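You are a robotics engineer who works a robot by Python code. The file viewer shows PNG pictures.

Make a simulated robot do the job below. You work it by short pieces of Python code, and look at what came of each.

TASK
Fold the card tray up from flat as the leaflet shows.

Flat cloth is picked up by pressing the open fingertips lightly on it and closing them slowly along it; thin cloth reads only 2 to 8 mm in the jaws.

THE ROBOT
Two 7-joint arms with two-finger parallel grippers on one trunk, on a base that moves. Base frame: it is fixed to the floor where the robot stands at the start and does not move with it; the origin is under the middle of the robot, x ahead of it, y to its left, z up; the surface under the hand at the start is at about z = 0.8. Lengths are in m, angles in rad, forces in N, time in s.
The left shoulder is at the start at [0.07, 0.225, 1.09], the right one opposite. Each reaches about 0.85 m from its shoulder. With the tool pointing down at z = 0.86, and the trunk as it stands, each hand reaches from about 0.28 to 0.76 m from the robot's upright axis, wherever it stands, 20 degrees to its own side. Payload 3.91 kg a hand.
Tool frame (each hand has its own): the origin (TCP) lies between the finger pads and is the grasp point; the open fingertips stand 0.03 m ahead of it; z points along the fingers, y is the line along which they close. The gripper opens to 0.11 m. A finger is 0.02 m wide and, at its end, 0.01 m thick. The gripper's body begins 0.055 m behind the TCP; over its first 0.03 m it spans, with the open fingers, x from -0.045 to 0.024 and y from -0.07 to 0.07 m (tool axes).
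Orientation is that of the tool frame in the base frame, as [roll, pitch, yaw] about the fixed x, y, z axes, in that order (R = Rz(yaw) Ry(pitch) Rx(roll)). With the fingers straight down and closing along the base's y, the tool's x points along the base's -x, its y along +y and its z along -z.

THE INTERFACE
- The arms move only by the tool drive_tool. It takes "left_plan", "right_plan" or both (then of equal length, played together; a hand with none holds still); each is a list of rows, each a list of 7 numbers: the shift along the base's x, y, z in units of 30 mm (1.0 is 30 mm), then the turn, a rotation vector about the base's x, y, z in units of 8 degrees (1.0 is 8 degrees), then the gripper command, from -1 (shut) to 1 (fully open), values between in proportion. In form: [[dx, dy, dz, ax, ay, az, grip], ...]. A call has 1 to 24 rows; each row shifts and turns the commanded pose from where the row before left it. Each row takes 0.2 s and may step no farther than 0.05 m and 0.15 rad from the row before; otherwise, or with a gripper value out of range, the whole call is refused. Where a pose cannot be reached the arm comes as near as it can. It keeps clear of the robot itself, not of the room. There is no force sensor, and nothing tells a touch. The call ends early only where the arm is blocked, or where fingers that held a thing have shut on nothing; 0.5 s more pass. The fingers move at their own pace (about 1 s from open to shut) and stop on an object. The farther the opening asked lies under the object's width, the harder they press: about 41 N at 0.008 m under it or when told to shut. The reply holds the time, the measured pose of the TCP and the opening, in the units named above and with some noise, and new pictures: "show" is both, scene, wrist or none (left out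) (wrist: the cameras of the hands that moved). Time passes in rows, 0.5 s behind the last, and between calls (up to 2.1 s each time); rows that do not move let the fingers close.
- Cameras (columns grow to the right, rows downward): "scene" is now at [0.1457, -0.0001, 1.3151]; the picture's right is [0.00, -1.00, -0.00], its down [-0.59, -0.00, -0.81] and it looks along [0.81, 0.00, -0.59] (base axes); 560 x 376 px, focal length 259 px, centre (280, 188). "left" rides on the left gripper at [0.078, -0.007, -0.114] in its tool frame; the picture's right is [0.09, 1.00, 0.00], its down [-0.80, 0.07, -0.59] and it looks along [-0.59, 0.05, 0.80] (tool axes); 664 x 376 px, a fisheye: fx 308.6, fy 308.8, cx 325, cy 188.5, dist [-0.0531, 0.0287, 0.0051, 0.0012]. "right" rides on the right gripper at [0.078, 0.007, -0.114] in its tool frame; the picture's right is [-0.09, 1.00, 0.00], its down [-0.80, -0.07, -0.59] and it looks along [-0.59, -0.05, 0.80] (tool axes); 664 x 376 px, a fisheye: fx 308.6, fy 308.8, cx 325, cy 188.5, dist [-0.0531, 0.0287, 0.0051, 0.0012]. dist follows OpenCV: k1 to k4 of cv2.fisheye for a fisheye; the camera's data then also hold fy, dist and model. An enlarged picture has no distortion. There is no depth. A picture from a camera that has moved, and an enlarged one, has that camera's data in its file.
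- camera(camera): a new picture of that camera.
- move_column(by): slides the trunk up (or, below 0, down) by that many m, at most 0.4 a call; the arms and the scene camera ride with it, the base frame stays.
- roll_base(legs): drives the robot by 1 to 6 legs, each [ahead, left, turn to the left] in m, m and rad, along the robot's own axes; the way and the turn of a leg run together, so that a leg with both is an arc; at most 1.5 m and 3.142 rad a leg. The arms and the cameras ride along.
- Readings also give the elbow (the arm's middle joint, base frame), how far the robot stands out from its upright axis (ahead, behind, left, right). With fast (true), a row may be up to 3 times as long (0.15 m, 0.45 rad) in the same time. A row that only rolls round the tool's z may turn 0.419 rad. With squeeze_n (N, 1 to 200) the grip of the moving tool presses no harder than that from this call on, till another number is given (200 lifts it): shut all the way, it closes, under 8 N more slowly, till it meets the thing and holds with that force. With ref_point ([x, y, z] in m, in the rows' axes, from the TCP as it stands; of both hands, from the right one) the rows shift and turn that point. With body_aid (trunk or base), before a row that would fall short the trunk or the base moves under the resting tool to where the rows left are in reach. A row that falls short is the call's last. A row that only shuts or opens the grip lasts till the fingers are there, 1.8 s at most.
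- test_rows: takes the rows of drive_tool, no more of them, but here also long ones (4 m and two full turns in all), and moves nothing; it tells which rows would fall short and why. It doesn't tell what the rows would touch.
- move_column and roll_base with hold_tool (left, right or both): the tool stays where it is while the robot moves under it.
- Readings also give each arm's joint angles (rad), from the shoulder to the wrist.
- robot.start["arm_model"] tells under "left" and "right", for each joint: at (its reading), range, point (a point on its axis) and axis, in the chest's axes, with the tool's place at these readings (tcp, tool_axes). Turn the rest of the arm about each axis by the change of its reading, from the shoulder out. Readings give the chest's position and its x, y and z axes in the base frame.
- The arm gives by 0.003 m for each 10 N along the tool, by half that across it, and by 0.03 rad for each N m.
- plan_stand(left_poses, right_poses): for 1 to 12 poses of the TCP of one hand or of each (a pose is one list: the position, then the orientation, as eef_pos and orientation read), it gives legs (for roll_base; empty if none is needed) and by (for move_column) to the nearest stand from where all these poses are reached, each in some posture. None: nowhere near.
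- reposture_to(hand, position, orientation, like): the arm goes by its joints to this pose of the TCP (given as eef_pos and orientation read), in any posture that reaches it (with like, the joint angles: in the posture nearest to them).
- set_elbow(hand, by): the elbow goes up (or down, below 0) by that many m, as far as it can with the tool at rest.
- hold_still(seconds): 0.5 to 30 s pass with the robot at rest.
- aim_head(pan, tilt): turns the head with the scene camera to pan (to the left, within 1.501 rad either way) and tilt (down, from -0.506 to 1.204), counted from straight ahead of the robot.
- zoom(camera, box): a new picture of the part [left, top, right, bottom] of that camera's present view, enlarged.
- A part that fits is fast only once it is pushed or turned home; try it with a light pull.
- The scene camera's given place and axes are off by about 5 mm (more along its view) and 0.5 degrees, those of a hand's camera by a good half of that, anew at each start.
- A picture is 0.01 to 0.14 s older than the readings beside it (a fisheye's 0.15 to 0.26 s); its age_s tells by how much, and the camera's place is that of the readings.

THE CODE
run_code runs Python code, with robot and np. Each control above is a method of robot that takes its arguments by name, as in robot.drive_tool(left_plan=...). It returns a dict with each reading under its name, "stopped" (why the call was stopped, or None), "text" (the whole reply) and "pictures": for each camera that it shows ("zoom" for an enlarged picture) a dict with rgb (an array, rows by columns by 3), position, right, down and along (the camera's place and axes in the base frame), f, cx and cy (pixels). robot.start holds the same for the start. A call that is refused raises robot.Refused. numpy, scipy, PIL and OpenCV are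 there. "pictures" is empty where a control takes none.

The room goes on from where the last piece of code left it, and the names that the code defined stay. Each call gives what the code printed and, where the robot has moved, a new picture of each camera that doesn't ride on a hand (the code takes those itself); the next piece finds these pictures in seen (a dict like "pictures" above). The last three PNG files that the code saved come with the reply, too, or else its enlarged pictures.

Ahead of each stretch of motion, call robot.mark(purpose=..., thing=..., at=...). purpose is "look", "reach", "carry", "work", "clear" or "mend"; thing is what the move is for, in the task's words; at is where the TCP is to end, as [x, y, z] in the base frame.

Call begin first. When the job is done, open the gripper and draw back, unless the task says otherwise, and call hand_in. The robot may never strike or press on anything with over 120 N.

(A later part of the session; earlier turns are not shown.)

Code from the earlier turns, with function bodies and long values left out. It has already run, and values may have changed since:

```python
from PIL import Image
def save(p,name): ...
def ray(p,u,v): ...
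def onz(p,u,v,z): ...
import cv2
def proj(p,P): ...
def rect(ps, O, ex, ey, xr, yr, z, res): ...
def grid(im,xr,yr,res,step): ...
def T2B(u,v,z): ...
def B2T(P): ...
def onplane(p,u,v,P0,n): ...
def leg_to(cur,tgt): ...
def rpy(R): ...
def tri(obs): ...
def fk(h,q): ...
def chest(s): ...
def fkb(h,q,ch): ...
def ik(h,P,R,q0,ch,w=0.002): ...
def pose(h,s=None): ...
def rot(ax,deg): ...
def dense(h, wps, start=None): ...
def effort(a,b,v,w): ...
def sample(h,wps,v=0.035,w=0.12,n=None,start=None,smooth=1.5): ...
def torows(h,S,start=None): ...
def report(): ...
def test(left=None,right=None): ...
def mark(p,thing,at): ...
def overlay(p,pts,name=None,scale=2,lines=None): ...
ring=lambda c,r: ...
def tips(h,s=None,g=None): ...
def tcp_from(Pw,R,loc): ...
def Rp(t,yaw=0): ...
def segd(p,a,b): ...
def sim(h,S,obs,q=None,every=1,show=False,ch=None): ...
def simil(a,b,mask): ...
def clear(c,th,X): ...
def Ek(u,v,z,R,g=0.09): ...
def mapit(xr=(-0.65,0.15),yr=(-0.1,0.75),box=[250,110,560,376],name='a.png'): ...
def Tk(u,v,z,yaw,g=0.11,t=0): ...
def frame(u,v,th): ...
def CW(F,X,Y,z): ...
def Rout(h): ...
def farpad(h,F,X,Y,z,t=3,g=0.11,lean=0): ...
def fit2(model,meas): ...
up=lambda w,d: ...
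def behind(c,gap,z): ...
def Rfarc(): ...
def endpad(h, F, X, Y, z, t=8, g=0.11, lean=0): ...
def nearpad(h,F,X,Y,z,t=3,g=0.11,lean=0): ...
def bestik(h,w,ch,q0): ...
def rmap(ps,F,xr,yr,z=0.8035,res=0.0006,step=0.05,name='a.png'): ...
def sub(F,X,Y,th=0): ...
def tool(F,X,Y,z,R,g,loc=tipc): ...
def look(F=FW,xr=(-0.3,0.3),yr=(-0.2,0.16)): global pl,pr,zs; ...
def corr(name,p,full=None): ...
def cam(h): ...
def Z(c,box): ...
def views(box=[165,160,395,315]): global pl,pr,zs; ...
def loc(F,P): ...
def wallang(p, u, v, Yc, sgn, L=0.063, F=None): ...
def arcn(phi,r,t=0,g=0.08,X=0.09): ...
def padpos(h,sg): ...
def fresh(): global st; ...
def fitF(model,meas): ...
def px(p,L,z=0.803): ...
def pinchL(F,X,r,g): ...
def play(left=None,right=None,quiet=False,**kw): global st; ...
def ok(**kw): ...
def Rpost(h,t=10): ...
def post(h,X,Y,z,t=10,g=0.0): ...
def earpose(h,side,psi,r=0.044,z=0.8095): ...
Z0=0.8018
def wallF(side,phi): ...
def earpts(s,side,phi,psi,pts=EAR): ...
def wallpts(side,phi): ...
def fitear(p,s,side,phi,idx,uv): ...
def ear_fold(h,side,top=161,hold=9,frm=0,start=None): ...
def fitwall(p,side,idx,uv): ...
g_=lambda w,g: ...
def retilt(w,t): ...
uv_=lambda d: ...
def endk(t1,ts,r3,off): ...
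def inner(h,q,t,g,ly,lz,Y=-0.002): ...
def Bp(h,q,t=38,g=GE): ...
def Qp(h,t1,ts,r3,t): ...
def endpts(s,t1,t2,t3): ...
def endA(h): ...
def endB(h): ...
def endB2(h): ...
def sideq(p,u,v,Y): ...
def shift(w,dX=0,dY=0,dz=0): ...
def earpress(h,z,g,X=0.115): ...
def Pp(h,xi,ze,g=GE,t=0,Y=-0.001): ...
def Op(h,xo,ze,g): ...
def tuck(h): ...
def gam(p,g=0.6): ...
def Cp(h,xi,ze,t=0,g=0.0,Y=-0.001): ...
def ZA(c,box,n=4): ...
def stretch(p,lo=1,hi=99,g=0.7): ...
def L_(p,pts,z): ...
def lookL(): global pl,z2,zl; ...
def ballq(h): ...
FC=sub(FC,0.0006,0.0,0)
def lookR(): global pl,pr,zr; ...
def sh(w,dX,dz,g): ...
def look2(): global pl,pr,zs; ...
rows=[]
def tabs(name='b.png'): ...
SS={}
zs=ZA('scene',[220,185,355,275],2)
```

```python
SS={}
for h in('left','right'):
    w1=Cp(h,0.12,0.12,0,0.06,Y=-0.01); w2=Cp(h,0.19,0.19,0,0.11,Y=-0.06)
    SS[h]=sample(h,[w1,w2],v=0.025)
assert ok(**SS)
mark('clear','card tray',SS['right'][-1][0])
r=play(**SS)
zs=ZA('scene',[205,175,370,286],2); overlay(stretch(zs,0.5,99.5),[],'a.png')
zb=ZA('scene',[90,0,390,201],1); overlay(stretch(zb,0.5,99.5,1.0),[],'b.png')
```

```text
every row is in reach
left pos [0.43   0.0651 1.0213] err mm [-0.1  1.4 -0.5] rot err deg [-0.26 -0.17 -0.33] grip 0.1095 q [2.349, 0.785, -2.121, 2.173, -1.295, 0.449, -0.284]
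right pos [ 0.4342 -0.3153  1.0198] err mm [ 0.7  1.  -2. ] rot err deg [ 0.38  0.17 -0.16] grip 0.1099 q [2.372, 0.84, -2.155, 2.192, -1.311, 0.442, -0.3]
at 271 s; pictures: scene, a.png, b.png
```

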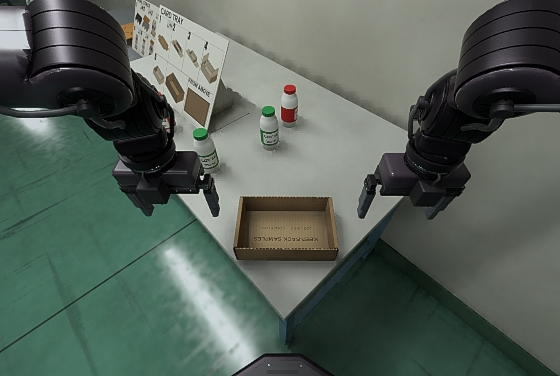

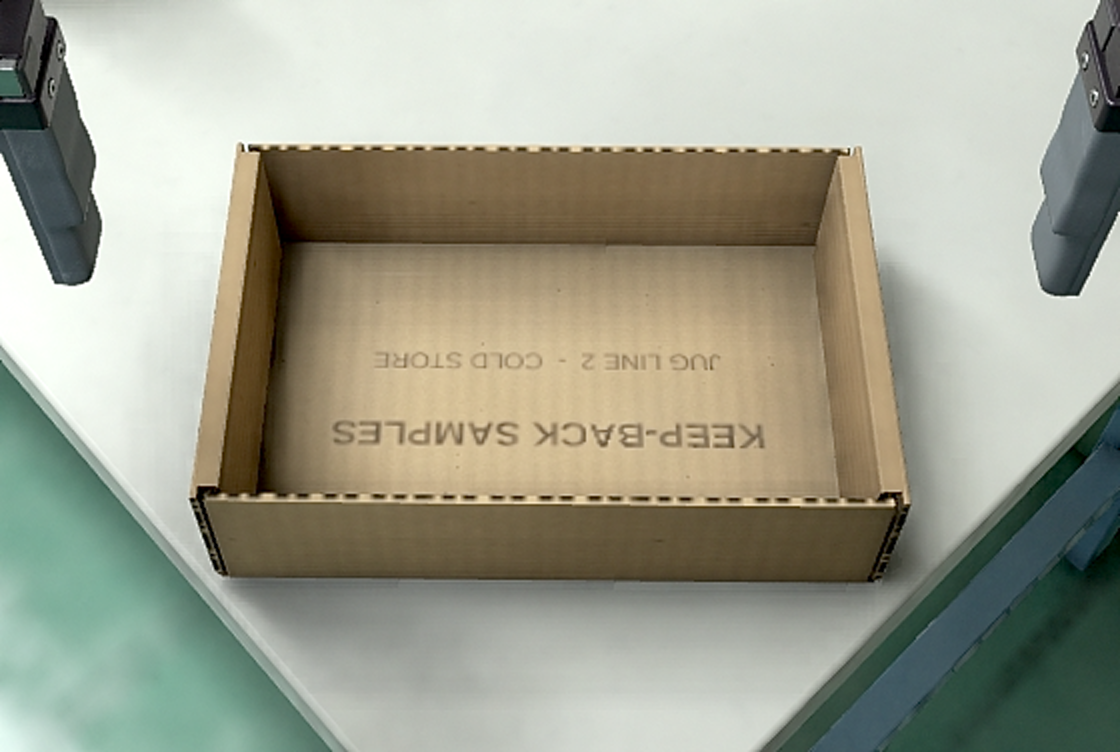

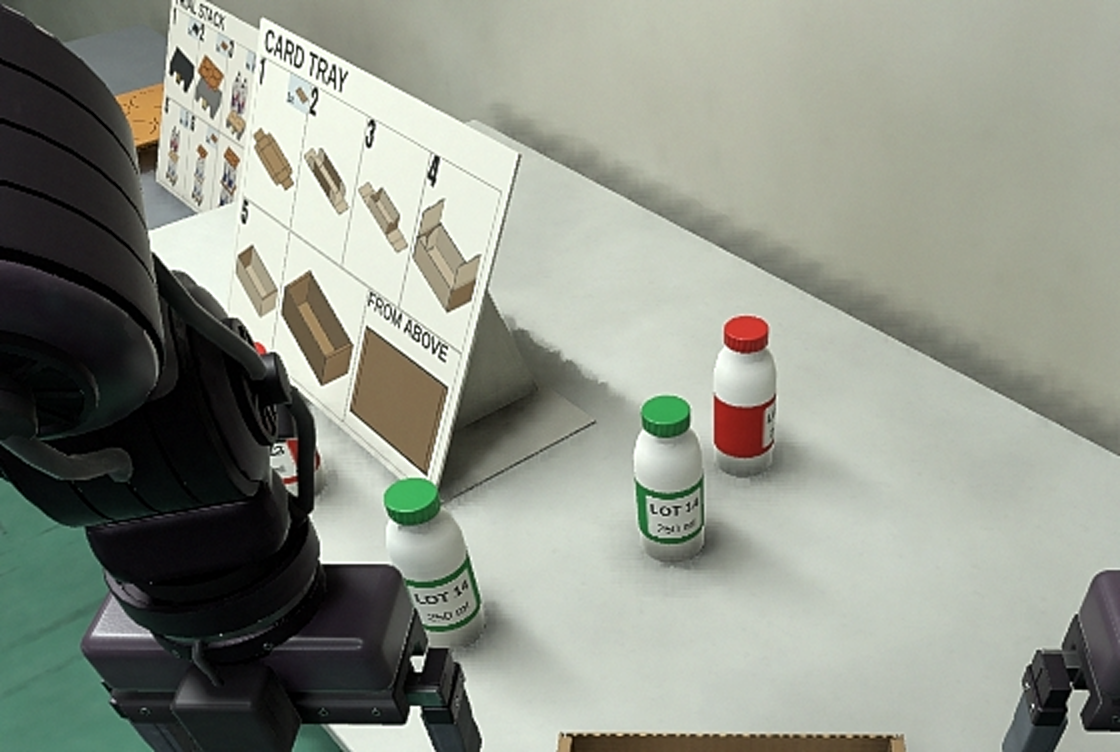

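Request:
hand_in()

```text
Handed in.
```

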